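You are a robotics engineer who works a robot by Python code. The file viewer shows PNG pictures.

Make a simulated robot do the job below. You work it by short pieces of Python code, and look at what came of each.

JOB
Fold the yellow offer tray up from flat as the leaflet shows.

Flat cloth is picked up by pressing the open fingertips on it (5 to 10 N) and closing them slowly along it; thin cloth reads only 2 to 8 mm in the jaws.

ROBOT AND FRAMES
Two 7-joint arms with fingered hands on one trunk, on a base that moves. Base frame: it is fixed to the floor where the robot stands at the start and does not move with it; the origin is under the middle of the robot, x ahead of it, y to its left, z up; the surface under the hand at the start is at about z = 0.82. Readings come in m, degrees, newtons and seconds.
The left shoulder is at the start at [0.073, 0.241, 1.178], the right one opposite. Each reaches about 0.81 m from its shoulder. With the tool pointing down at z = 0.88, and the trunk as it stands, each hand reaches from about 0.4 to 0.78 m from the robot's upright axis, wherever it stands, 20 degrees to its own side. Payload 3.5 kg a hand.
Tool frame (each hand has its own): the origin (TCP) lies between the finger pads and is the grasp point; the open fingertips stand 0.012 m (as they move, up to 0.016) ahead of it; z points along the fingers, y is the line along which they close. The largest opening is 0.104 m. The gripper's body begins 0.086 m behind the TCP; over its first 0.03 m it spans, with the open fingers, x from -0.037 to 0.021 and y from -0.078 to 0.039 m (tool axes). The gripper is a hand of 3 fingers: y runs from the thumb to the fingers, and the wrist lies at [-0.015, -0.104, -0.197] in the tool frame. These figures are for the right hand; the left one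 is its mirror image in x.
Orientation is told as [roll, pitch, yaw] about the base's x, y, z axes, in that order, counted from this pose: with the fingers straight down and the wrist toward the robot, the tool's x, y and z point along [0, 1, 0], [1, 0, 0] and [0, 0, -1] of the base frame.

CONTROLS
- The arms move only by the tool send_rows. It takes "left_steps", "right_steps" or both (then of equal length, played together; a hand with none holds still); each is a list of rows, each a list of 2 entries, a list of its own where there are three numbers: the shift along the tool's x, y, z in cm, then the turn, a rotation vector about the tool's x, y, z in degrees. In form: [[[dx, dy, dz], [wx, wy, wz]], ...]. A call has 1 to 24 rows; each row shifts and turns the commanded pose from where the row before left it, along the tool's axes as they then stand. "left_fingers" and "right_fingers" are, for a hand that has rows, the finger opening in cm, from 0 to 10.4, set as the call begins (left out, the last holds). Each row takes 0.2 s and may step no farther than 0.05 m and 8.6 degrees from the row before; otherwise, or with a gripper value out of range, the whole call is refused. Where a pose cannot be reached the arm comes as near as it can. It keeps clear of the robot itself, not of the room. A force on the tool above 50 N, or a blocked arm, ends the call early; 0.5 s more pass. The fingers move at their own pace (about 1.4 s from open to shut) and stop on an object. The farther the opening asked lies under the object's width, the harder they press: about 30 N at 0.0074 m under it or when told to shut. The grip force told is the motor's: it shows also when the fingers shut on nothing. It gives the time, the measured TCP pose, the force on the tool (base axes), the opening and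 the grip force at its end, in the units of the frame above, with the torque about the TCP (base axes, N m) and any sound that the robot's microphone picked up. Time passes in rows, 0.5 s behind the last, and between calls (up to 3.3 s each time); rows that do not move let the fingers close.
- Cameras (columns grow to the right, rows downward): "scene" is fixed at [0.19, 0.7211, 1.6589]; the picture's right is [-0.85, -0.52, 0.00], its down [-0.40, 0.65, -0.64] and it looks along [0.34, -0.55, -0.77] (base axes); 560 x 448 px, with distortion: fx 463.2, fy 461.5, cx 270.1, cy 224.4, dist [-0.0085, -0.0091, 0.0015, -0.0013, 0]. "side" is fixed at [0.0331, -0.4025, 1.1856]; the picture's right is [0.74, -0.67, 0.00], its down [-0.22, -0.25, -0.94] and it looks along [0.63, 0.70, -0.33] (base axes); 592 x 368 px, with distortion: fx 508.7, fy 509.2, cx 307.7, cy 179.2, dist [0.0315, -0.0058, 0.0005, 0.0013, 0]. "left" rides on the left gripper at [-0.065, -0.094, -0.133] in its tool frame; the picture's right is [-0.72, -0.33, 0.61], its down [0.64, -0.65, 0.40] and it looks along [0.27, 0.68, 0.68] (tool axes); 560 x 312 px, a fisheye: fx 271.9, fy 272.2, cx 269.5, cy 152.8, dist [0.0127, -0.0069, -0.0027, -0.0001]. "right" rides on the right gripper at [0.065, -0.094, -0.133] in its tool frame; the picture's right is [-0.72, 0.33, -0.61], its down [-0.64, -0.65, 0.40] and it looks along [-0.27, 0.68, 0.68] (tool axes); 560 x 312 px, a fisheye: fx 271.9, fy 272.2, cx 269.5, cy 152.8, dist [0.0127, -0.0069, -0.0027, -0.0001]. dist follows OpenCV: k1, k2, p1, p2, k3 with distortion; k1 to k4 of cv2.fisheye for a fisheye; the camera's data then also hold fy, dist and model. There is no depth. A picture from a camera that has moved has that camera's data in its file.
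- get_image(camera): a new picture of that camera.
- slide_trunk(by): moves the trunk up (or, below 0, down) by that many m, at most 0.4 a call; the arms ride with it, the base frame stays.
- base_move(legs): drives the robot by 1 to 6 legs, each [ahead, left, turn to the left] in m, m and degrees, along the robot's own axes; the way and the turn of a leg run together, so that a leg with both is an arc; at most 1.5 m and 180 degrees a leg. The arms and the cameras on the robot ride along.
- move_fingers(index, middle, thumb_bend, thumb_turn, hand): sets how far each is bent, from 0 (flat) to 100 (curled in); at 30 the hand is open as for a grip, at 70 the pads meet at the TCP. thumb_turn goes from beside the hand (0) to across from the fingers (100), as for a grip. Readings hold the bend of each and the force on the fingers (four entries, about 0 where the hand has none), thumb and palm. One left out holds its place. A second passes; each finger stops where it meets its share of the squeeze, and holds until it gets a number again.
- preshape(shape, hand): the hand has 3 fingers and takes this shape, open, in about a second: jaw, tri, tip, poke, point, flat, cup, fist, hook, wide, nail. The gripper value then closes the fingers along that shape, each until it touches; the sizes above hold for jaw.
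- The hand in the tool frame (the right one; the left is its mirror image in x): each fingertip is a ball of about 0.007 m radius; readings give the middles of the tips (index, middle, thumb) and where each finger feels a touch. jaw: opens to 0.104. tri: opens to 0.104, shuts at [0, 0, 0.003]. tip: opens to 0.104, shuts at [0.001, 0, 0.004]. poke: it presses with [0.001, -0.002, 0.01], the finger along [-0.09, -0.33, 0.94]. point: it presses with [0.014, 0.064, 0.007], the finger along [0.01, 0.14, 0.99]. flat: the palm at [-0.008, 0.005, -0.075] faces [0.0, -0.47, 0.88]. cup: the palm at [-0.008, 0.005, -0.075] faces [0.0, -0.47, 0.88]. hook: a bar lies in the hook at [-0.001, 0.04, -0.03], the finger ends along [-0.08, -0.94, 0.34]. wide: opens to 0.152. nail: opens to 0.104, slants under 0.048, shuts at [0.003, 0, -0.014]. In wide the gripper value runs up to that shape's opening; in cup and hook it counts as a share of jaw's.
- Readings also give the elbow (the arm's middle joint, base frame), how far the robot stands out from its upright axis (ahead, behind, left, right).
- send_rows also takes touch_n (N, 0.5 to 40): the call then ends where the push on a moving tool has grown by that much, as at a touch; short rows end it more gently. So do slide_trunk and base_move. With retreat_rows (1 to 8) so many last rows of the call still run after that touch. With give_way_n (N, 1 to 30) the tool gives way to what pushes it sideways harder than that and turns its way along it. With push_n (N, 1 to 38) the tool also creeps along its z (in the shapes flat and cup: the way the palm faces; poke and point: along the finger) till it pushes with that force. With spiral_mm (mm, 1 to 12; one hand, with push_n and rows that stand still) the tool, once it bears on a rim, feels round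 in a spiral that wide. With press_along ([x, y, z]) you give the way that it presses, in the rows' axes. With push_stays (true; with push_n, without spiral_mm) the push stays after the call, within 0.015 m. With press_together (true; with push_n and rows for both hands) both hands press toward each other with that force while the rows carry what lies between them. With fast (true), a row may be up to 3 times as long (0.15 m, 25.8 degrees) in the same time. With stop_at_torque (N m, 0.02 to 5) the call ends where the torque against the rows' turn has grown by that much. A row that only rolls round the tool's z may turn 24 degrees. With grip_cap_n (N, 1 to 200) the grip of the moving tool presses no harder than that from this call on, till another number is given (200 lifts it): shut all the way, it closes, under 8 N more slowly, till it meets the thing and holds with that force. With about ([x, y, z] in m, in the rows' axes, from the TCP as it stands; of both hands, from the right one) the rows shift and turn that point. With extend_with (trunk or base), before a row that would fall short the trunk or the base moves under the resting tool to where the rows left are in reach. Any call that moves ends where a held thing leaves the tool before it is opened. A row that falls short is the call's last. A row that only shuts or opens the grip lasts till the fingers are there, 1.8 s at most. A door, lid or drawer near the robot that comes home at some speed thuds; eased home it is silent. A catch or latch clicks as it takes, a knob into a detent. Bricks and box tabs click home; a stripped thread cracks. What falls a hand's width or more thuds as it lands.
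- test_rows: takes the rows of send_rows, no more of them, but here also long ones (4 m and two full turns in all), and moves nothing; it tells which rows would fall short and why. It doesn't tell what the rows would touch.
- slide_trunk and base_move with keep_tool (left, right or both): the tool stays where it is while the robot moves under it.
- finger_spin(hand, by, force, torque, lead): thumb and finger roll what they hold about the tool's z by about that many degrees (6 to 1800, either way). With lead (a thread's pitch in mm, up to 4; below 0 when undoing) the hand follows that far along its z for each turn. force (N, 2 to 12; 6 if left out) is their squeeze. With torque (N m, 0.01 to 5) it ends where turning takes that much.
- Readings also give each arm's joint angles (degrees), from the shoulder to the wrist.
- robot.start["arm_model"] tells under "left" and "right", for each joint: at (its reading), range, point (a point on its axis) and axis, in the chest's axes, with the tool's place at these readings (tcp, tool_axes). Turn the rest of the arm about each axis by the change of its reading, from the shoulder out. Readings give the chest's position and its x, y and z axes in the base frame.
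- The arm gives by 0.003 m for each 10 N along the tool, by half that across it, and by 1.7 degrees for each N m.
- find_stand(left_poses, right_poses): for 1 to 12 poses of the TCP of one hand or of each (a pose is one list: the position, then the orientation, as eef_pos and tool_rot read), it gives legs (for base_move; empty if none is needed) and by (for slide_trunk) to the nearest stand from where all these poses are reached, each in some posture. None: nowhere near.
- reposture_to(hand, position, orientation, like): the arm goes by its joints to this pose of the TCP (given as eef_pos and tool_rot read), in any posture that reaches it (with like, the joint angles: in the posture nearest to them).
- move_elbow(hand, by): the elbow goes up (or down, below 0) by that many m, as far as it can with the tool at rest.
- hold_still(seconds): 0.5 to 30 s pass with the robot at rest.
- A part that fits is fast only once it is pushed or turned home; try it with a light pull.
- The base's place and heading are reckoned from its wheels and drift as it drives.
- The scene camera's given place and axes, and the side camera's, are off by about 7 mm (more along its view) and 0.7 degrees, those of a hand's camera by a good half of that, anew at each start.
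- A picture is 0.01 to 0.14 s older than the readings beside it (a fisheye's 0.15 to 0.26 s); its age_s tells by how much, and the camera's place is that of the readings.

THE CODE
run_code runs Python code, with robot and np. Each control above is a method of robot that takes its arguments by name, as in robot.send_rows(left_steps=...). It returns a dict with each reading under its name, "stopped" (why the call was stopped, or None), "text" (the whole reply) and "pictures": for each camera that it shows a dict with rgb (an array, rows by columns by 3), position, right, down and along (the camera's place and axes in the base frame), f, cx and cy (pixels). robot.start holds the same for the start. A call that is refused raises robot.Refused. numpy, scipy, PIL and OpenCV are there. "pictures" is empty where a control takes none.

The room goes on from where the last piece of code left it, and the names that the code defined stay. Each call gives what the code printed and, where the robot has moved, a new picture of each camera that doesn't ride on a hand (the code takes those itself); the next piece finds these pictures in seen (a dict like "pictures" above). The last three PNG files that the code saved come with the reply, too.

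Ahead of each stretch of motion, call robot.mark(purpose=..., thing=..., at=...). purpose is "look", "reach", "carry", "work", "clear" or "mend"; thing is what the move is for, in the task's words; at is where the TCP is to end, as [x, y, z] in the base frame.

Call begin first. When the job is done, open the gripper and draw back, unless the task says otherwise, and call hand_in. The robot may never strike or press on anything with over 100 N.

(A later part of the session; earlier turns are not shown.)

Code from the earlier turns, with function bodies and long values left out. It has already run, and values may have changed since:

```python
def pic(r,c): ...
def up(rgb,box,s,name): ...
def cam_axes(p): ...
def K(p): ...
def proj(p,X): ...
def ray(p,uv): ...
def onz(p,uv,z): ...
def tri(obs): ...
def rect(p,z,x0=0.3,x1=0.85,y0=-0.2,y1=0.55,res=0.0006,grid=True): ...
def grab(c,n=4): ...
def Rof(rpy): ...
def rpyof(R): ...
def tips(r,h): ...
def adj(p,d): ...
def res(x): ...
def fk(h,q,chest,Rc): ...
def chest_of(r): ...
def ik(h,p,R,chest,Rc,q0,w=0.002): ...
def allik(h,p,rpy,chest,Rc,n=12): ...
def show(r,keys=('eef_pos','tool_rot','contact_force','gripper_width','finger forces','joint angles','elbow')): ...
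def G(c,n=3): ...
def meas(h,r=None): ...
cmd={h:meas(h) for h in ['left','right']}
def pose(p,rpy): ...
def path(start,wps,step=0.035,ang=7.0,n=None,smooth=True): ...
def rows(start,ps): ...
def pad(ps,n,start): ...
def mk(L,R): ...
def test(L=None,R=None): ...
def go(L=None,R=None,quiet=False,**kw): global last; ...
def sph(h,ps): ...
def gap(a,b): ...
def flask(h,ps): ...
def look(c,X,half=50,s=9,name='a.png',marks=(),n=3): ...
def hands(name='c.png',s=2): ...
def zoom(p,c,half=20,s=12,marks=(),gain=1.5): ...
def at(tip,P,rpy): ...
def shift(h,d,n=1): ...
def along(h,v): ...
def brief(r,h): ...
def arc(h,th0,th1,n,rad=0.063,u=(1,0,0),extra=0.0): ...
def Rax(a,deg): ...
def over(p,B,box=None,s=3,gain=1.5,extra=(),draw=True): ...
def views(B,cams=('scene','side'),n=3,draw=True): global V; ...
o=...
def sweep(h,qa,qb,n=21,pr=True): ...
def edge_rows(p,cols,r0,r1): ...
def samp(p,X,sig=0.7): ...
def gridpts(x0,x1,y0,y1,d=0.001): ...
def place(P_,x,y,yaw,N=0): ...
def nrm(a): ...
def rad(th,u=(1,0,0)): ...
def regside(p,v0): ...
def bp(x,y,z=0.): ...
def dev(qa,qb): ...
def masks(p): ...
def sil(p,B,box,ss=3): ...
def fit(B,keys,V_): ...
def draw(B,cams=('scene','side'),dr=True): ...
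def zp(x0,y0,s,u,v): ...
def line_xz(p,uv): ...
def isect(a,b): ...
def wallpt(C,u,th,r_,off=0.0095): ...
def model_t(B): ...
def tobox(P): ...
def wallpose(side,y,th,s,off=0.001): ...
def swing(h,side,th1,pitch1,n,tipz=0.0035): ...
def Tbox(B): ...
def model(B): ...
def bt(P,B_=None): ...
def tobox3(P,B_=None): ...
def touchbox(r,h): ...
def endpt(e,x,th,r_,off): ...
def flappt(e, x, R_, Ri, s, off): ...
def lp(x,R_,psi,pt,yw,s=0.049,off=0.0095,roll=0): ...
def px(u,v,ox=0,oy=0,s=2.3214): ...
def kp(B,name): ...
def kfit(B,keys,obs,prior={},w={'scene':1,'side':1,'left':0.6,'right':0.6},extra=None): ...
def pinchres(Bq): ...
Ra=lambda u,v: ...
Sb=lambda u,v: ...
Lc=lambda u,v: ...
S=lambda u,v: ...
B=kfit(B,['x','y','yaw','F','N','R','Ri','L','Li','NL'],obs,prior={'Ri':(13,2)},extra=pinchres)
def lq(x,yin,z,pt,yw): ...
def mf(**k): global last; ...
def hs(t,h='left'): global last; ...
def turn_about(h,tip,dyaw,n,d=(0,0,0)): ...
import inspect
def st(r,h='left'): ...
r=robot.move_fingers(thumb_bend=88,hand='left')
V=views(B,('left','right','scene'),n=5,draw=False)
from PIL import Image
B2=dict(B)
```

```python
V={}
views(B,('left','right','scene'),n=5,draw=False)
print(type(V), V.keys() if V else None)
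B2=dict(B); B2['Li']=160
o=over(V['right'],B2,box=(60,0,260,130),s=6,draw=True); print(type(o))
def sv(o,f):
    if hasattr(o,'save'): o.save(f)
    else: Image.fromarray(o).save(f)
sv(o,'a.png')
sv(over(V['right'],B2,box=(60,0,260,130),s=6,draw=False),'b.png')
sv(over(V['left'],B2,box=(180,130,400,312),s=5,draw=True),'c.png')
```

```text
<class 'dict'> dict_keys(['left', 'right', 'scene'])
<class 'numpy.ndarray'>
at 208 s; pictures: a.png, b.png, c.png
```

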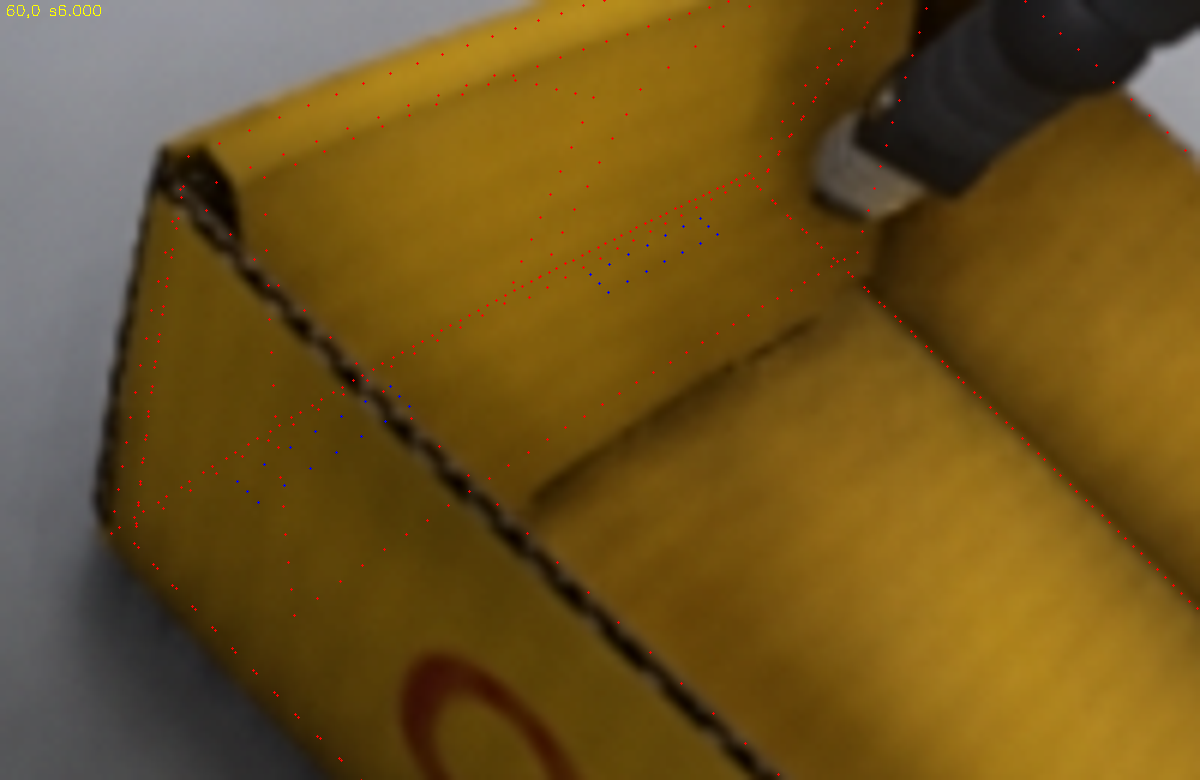

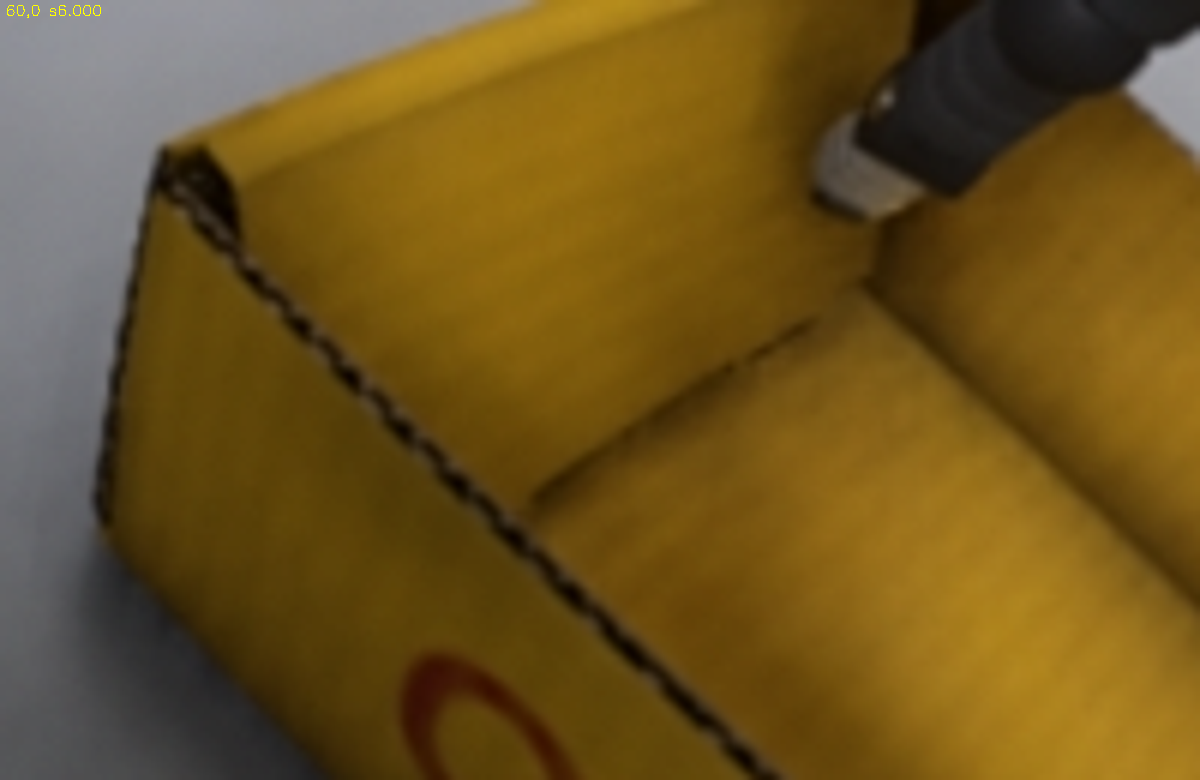

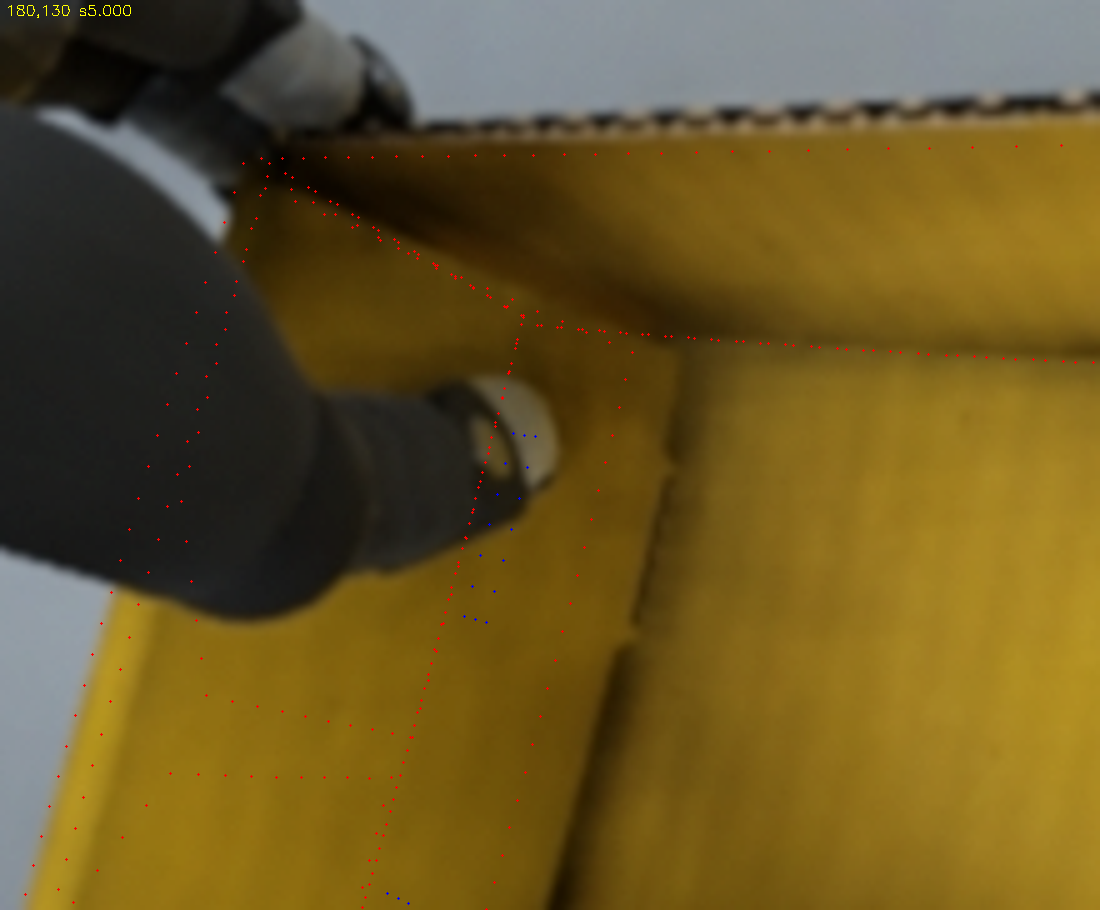

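```python
cmd['left']=meas('left')
print(cmd['left'])
TH=np.array(r['left_fingertips'][2]); IX=np.array(r['left_fingertips'][0]); MI=np.array(r['left_fingertips'][1])
print(r['left_fingertips'])
for dy in (20,30,38):
    Lp=turn_about('left',TH,dy,5)
    P,Rm=Lp[-1]
    print(dy,'TCP',np.round(tobox3(P),4),[np.round(tobox3(P+Rm@t),4).tolist() for t in (IX,MI,TH)], 'gap',gap(Lp[-1],meas('right')))
    t=test(L=Lp); print(t if not isinstance(t,dict) else t.get('text'))
print([ (j['range']) for j in robot.start['arm_model']['left']['joints']] if 'joints' in robot.start['arm_model']['left'] else robot.start['arm_model']['left'].keys())
```

```text
(array([0.4447, 0.3657, 0.861 ]), array([[-0.71086686,  0.70324044,  0.01100886],
       [ 0.70330712,  0.71064358,  0.01856861],
       [ 0.00523482,  0.02094242, -0.99976698]]))
[[-0.0066, 0.0396, 0.0044], [0.0095, 0.0383, 0.0038], [-0.0006, -0.0052, 0.0017]]
20 TCP [0.0477 0.0959 0.0386] [[0.0714, 0.1284, 0.035], [0.0564, 0.1345, 0.0357], [0.0459, 0.091, 0.0368]] gap (np.float64(0.025), (4, 0))
every row is in reach
left fingertips at the last pose, as now bent (base frame): [[0.462, 0.4, 0.856], [0.447, 0.405, 0.856], [0.439, 0.362, 0.857]]
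None
30 TCP [0.0468 0.0961 0.0386] [[0.0645, 0.1323, 0.035], [0.0487, 0.1356, 0.0357], [0.0459, 0.091, 0.0368]] gap (np.float64(0.027), (4, 0))
every row is in reach
left fingertips at the last pose, as now bent (base frame): [[0.455, 0.403, 0.856], [0.44, 0.406, 0.856], [0.439, 0.362, 0.857]]
None
38 TCP [0.0461 0.0962 0.0386] [[0.0586, 0.1344, 0.035], [0.0425, 0.1356, 0.0357], [0.0459, 0.091, 0.0368]] gap (np.float64(0.033), (4, 0))
every row is in reach
left fingertips at the last pose, as now bent (base frame): [[0.449, 0.405, 0.856], [0.433, 0.406, 0.856], [0.439, 0.362, 0.857]]
None
dict_keys(['at', 'range', 'point', 'axis', 'slides', 'tcp', 'tool_axes'])
at 208 s; pictures: scene, side
```

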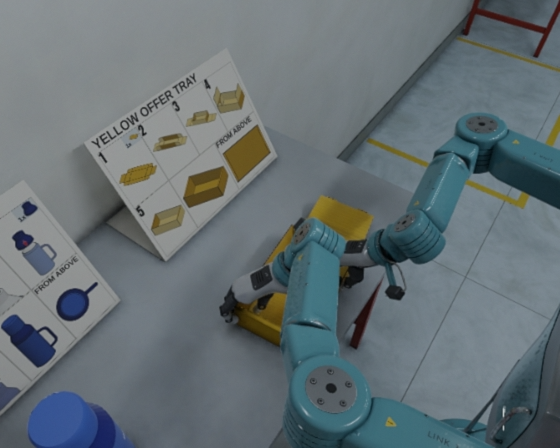

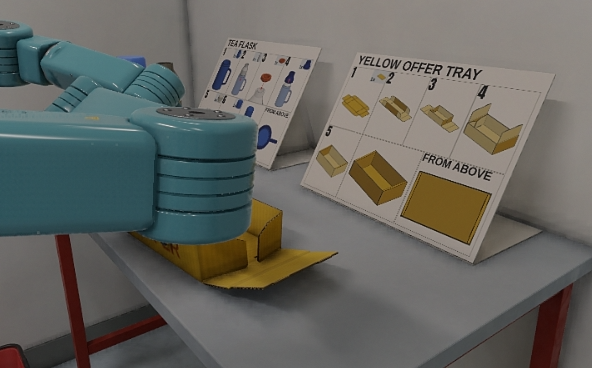

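```python
Lp=turn_about('left',TH,35,5,d=(-0.004,-0.002,0))
P,Rm=Lp[-1]
print(np.round(tobox3(P),4),[np.round(tobox3(P+Rm@t),4).tolist() for t in (IX,MI,TH)])
robot.mark(purpose='work',thing='left inner flap of the offer tray',at=[float(v) for v in P])
r=go(L=Lp,quiet=True); st(r)
views(B,('left','right'),draw=False)
```

```text
[0.0423 0.0944 0.0386] [[0.0568, 0.1319, 0.035], [0.0408, 0.1339, 0.0357], [0.0418, 0.0892, 0.0368]]
t 209.7 stopped None sound []
left pos [0.4354 0.3658 0.86  ] rot [0.5, -1.2, 80.0] F [7.0, 3.7, -0.3] bend [43.0, 43.0, 78.0, 100.0] ff [6.8, 3.5, 0.0, 0.0, 2.3, 0.0]
 tips box [[0.0556, 0.1357, 0.0339], [0.0388, 0.1393, 0.034], [0.0436, 0.0995, 0.0388]]
at 210 s; pictures: scene, side, a.png, b.png
```

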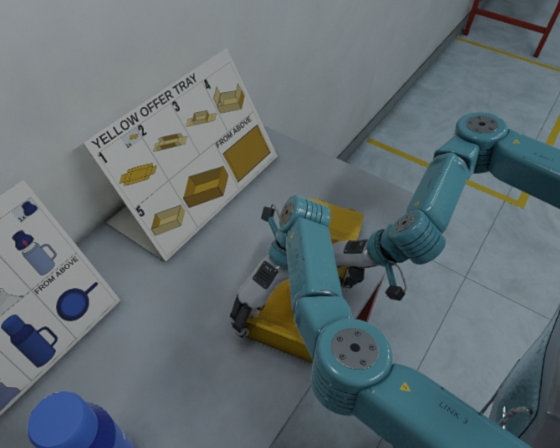

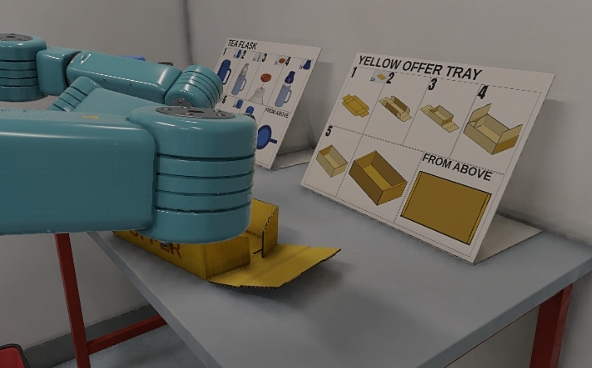

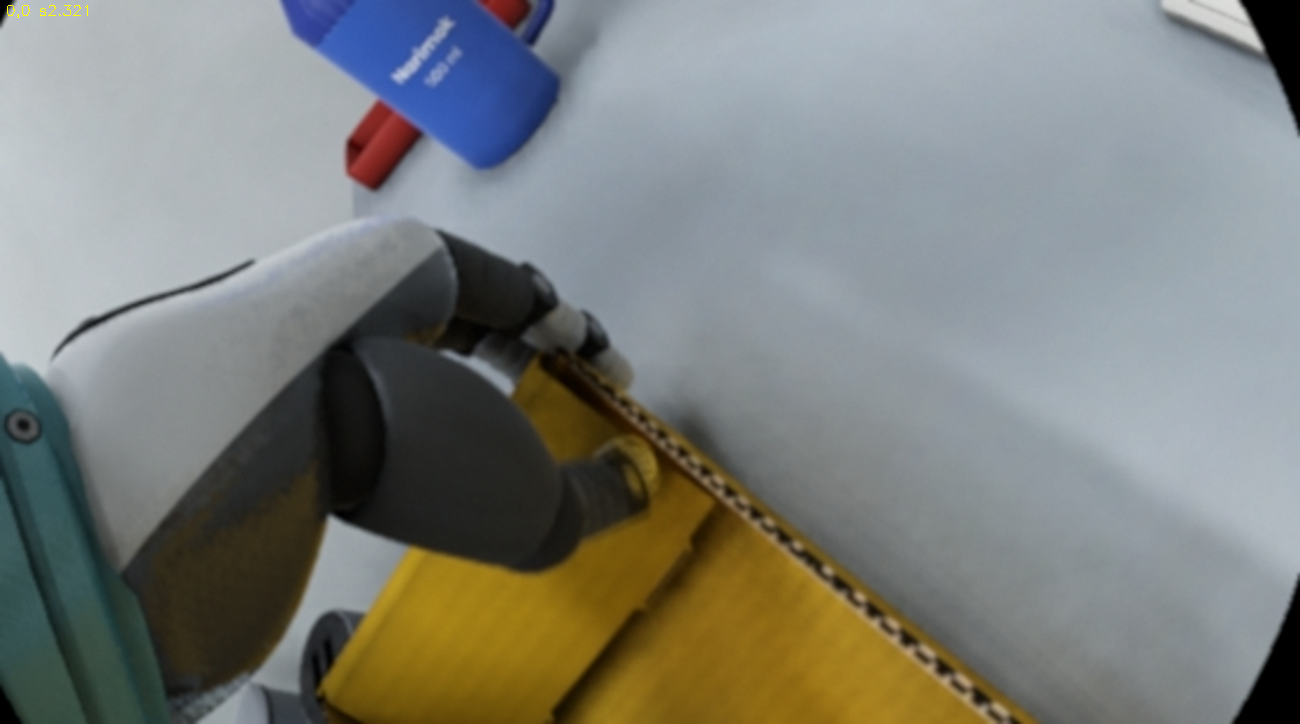

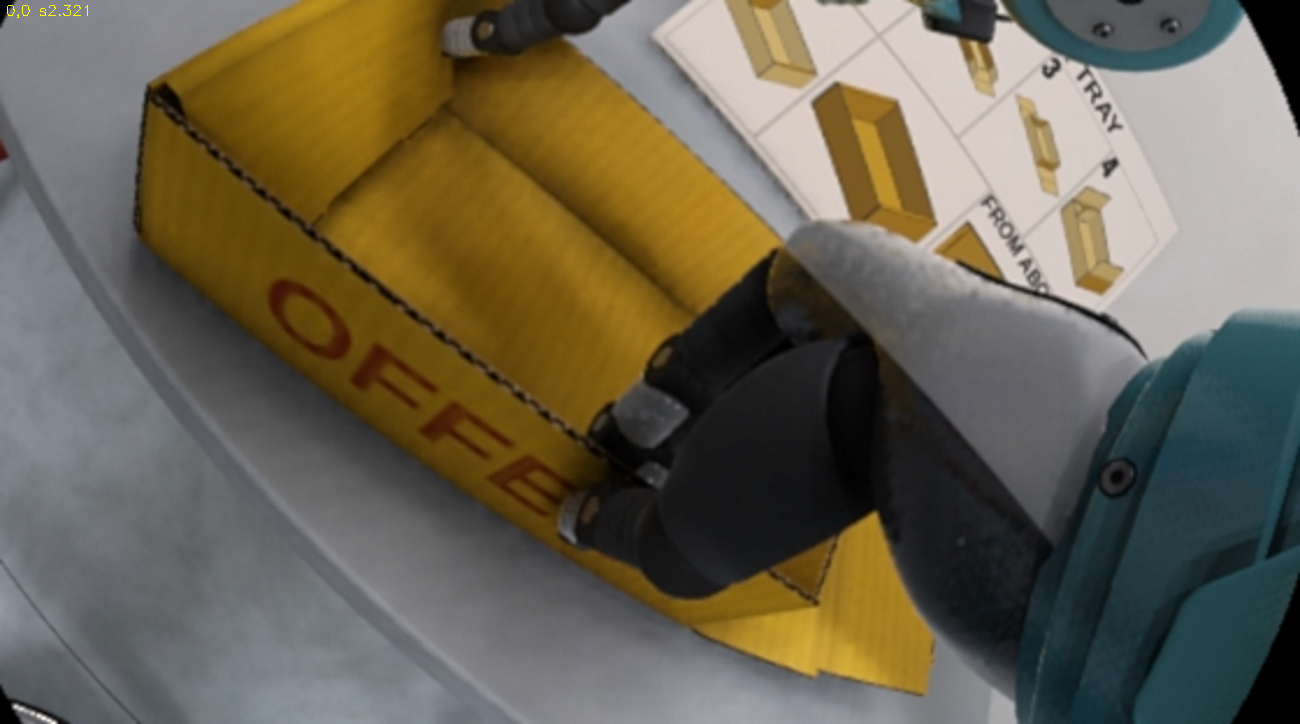

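```python
print(r['text'])
views(B,('scene','side','left','right'),n=5,draw=False)
Bn=dict(B); Bn['Li']=152
# rotate about the right pinch as a first guess
piv=np.array([0.333,0.2275]); a=np.radians(7)
c=np.array([B['x'],B['y']])-piv; c=np.array([[np.cos(a),-np.sin(a)],[np.sin(a),np.cos(a)]])@c+piv
Bn['x'],Bn['y'],Bn['yaw']=c[0],c[1],B['yaw']+7
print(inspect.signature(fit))
Bf=fit(Bn,['x','y','yaw'],[V['scene'],V['side']])
print(Bf)
draw(Bf if isinstance(Bf,dict) else Bn,('scene','side','right'))
```

```text
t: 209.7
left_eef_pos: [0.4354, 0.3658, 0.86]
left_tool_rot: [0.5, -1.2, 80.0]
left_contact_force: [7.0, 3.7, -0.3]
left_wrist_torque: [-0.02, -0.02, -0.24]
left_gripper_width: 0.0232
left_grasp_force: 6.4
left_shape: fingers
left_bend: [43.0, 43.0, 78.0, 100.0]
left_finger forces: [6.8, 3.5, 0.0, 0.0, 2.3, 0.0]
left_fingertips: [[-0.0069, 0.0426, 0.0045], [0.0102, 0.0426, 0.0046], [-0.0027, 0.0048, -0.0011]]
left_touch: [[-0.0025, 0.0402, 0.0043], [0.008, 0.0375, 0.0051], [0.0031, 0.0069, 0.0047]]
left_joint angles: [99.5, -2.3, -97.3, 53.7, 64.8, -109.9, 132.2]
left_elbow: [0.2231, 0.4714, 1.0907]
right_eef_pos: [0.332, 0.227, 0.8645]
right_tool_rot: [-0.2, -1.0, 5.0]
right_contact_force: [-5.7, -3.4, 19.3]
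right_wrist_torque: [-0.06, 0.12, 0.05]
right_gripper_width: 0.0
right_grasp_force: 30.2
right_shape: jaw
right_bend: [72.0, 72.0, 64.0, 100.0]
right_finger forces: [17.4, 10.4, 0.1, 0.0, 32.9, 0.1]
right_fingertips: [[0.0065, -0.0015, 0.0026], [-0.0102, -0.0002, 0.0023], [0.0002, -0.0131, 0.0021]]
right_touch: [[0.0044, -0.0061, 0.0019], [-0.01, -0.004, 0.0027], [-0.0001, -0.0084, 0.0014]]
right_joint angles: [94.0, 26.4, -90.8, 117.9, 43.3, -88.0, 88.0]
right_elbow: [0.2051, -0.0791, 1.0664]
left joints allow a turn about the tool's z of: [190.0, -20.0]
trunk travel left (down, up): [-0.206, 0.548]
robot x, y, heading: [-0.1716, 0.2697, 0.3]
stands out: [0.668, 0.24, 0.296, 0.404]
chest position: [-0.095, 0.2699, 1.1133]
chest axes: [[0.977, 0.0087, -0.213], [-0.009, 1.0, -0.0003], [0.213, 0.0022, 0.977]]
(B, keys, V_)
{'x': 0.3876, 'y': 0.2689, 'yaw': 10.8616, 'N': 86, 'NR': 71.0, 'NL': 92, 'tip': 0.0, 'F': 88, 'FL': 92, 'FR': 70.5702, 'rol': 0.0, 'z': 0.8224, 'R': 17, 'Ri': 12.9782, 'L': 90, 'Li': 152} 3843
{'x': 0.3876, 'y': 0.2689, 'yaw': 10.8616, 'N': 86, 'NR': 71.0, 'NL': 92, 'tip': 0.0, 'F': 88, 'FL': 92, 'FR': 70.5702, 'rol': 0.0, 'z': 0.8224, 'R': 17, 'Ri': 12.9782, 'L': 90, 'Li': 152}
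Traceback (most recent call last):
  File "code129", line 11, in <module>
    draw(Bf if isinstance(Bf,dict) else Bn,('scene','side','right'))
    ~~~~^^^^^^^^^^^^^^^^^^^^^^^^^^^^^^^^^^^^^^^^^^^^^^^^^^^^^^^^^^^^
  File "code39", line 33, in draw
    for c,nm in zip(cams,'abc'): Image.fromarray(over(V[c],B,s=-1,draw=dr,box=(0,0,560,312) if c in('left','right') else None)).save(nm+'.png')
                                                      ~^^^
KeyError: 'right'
at 210 s; pictures: c.png, a.png, b.png
```

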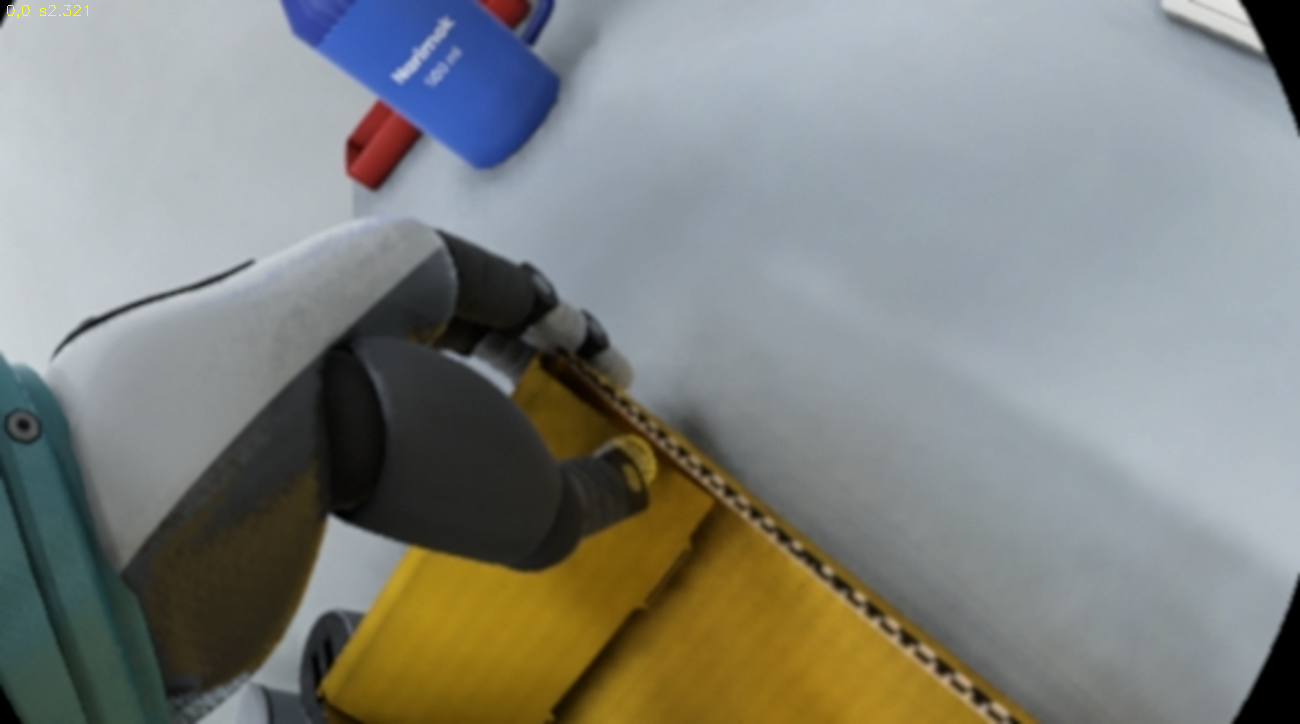

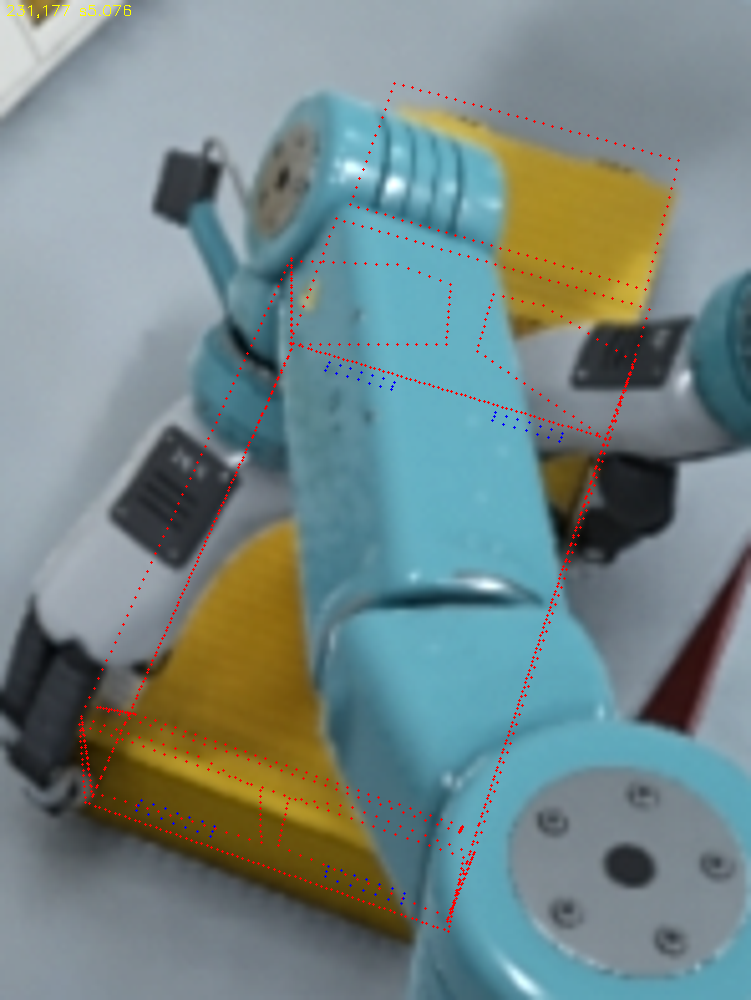

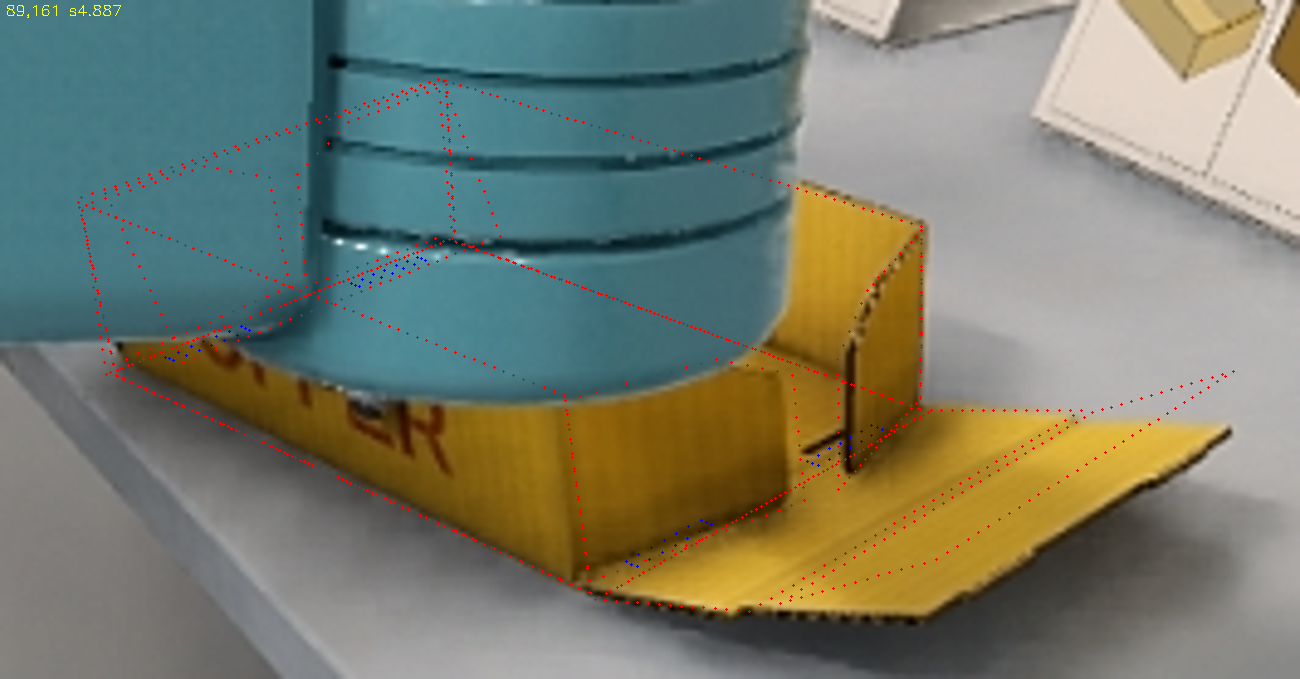

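```python
V['right']=G('right',5); V['left']=G('left',5)
m=model(Bf); print(type(m), m.keys() if isinstance(m,dict) else len(m))
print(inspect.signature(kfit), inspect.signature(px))
import dis
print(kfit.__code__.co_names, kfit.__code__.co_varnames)
Bg=dict(Bf); Bg['R']=8; Bg['y']+=0.004; Bg['x']+=0.002; Bg['yaw']=9.5
Bg=fit(Bg,['x','y','yaw','R','Ri'],[V['scene'],V['side']])
draw(Bg,('scene','side','right'))
```

```text
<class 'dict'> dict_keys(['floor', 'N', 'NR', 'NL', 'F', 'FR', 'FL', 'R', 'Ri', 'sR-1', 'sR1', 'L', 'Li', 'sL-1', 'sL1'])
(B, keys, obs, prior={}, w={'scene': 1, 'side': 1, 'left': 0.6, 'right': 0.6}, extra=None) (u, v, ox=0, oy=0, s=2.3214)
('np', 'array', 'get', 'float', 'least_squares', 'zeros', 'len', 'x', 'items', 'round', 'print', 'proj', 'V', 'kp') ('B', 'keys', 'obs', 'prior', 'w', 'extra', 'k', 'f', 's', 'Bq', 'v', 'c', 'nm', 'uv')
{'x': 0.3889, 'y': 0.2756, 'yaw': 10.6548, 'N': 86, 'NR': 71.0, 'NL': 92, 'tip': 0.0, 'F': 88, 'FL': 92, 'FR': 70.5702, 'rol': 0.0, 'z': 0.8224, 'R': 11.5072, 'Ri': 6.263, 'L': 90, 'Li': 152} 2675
at 210 s; pictures: a.png, b.png, c.png
```

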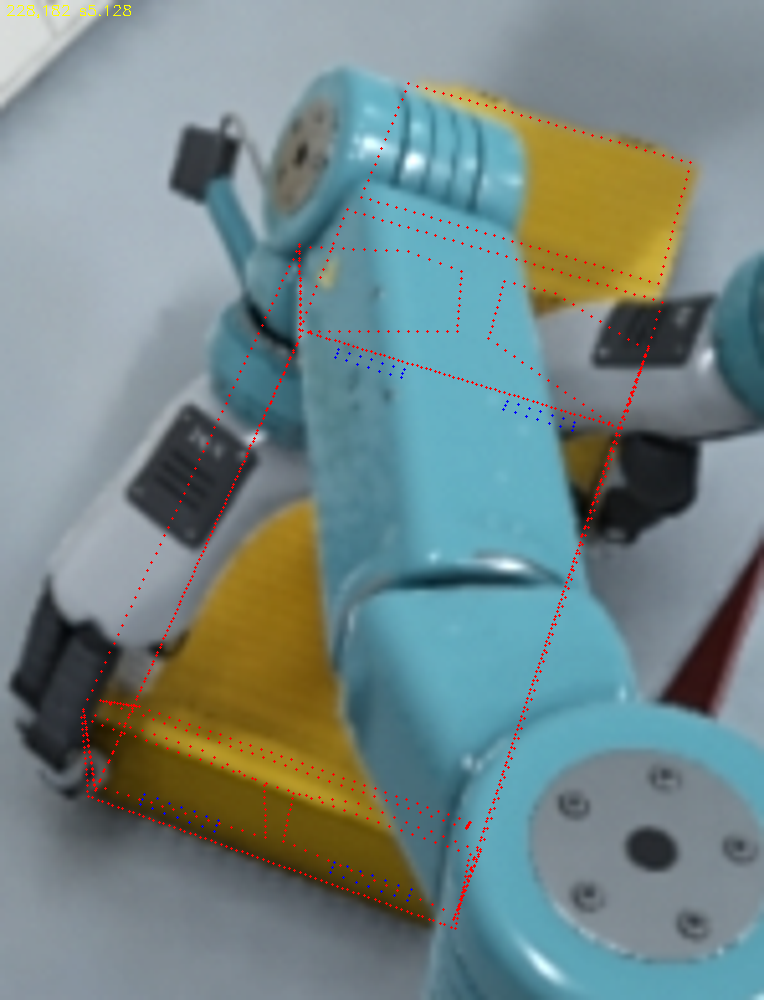

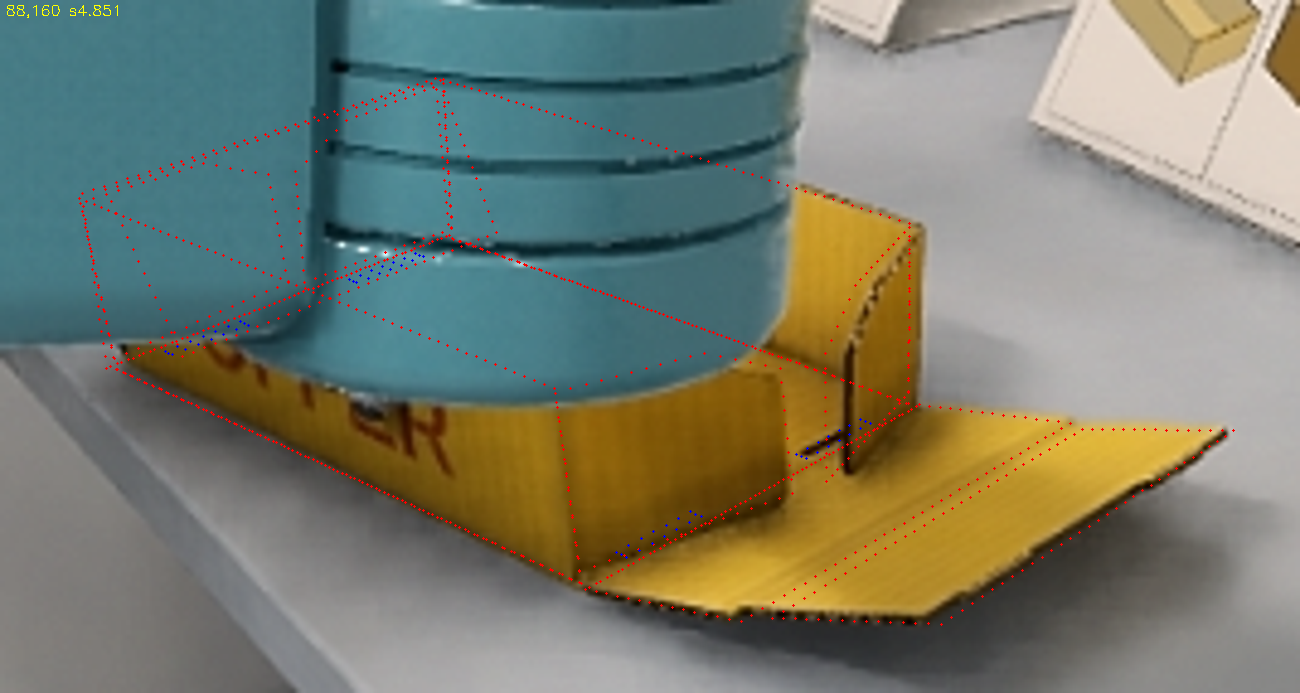

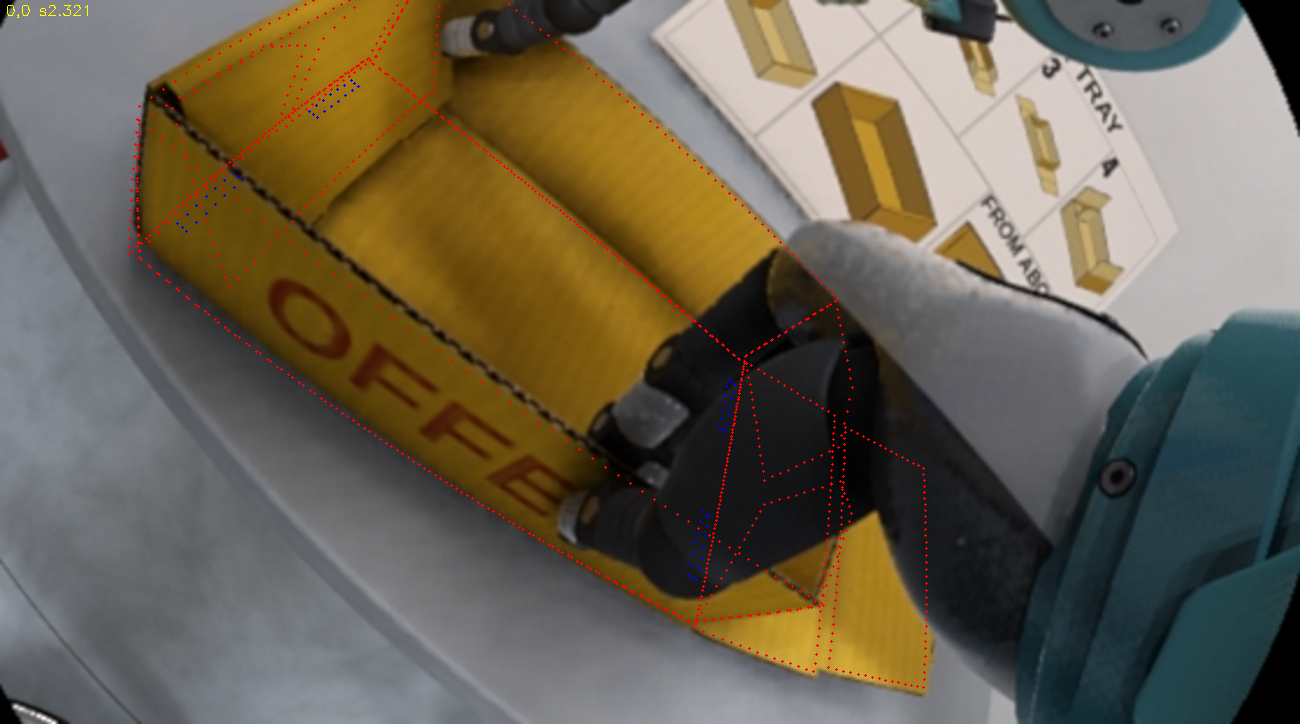

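```python
B.update(Bg); B['x']=0.390; B['y']=0.275; B['yaw']=10.5; B['Li']=148
st(r)
cmd['left']=(np.array(r['left_eef_pos']),Rof(r['left_tool_rot']))
P0,Rm0=cmd['left']
T=np.array(r['left_fingertips'])
Fm=P0+Rm0@((T[0]+T[1])/2)
print('F',tobox3(Fm),'TCP',tobox3(P0))
# final pose: fingers' middle stays, tool y 0.0115 from TCP
goal=at(np.array([0.0025,0.0118,0.004]),Fm+np.array([0.001,0,0.0]),[0.3,-1.0,B['yaw']+58])
Lp=path(cmd['left'],[goal],n=8)
P,Rm=Lp[-1]
print('goal TCP',tobox3(P),'thumb',tobox3(P+Rm@np.array([0,-0.0118,0.003])),len(Lp))
for p in Lp: print(np.round(tobox3(p[0]),4),np.round(rpyof(p[1]),1))
test(L=Lp)
```

```text
t 209.7 stopped None sound []
left pos [0.4354 0.3658 0.86  ] rot [0.5, -1.2, 80.0] F [7.0, 3.7, -0.3] bend [43.0, 43.0, 78.0, 100.0] ff [6.8, 3.5, 0.0, 0.0, 2.3, 0.0]
 tips box [[0.0826, 0.1186, 0.0339], [0.0665, 0.1246, 0.034], [0.0654, 0.0845, 0.0388]]
F [0.07455294 0.12158023 0.03395771] TCP [0.06118676 0.08100605 0.0376    ]
goal TCP [0.07138508 0.10999767 0.03773802] thumb [0.06514741 0.10004495 0.03453258] 8
[0.0625 0.0846 0.0376] [ 0.5 -1.2 78.6]
[0.0637 0.0883 0.0376] [ 0.5 -1.1 77.1]
[0.065  0.0919 0.0377] [ 0.4 -1.1 75.7]
[0.0663 0.0955 0.0377] [ 0.4 -1.1 74.2]
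[0.0676 0.0991 0.0377] [ 0.4 -1.1 72.8]
[0.0688 0.1027 0.0377] [ 0.4 -1.  71.4]
[0.0701 0.1064 0.0377] [ 0.3 -1.  69.9]
[0.0714 0.11   0.0377] [ 0.3 -1.  68.5]
every row is in reach
left fingertips at the last pose, as now bent (base frame): [[0.462, 0.433, 0.856], [0.445, 0.438, 0.855], [0.445, 0.402, 0.862]]
at 210 s; pictures: scene, side
```

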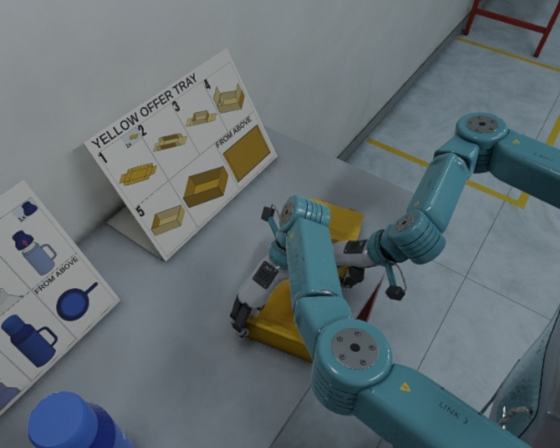

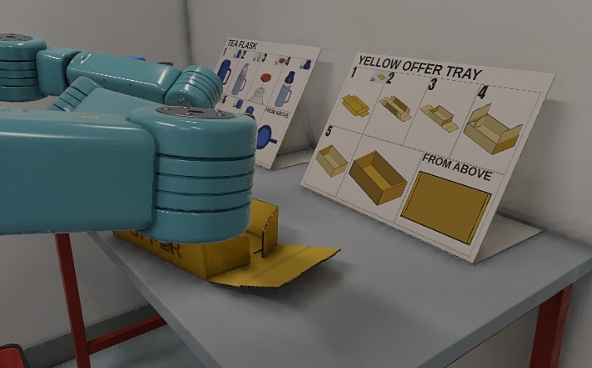

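```python
goal=at(np.array([0.0025,0.0112,0.004]),Fm+np.array([0.003,-0.001,-0.001]),[0.3,-1.0,B['yaw']+47])
Lp=path(cmd['left'],[goal],n=8)
P,Rm=Lp[-1]
print('goal TCP',tobox3(P),'thumb',tobox3(P+Rm@np.array([0,-0.0112,0.003])),len(Lp))
Lp=Lp+[Lp[-1]]*3
robot.mark(purpose='work',thing='left inner flap of the offer tray',at=[float(v) for v in P])
r=go(L=Lp,quiet=True,left_fingers=0,grip_cap_n=12); st(r); st(r,'right')
print(r['text'])
views(B,('left','right'),draw=False)
```

```text
goal TCP [0.07147948 0.11009021 0.03674849] thumb [0.06386648 0.1019493  0.03355353] 8
t 212.2 stopped None sound []
left pos [0.4385 0.3903 0.8625] rot [0.2, -0.3, 57.1] F [-2.6, -11.1, 7.7] bend [55.0, 51.0, 76.0, 100.0] ff [0.1, 0.1, 0.0, 0.0, 12.7, 0.1]
 tips box [[0.0908, 0.119, 0.0359], [0.0827, 0.1364, 0.0365], [0.0677, 0.1009, 0.0383]]
t 212.2 stopped None sound []
right pos [0.3352 0.2283 0.8644] rot [0.1, -1.3, 4.9] F [1.4, 4.8, 16.1] bend [72.0, 72.0, 65.0, 100.0] ff [20.0, 11.4, 0.0, 0.0, 28.6, 0.1]
 tips box [[-0.0626, -0.0295, 0.04], [-0.0618, -0.046, 0.0397], [-0.074, -0.035, 0.0399]]
t: 212.2
left_eef_pos: [0.4385, 0.3903, 0.8625]
left_tool_rot: [0.2, -0.3, 57.1]
left_contact_force: [-2.6, -11.1, 7.7]
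left_mean force: [-2.38, -11.09, 7.75]
left_wrist_torque: [-0.13, 0.01, 0.04]
left_gripper_width: 0.0215
left_grasp_force: 11.6
left_shape: jaw
left_bend: [55.0, 51.0, 76.0, 100.0]
left_finger forces: [0.1, 0.1, 0.0, 0.0, 12.7, 0.1]
left_fingertips: [[-0.0061, 0.0257, 0.0043], [0.0117, 0.0328, 0.0038], [-0.0018, -0.0033, 0.0018]]
left_touch: [-, -, [0.0025, -0.002, 0.0084]]
left_joint angles: [102.8, 11.3, -100.2, 76.4, 61.1, -100.4, 121.2]
left_elbow: [0.224, 0.5465, 1.1049]
right_eef_pos: [0.3352, 0.2283, 0.8644]
right_tool_rot: [0.1, -1.3, 4.9]
right_contact_force: [1.4, 4.8, 16.1]
right_mean force: [1.48, 4.54, 15.48]
right_wrist_torque: [-0.03, 0.12, 0.03]
right_gripper_width: 0.0
right_grasp_force: 30.2
right_shape: jaw
right_bend: [72.0, 72.0, 65.0, 100.0]
right_finger forces: [20.0, 11.4, 0.0, 0.0, 28.6, 0.1]
right_fingertips: [[0.0064, -0.0009, 0.002], [-0.01, 0.0015, 0.0023], [-0.0002, -0.0117, 0.0018]]
right_touch: [[0.0056, -0.0053, 0.003], [-0.0103, -0.0035, 0.0015], [0.0001, -0.0087, 0.0015]]
right_joint angles: [94.1, 26.1, -90.7, 117.7, 43.2, -88.0, 88.1]
right_elbow: [0.2118, -0.073, 1.0659]
left joints allow a turn about the tool's z of: [170.0, -50.0]
trunk travel left (down, up): [-0.206, 0.548]
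robot x, y, heading: [-0.1716, 0.2697, 0.3]
stands out: [0.652, 0.24, 0.339, 0.403]
chest position: [-0.0946, 0.27, 1.1118]
chest axes: [[0.9767, 0.0087, -0.2142], [-0.0088, 1.0, 0.0006], [0.2142, 0.0013, 0.9768]]
at 214 s; pictures: scene, side, a.png, b.png
```

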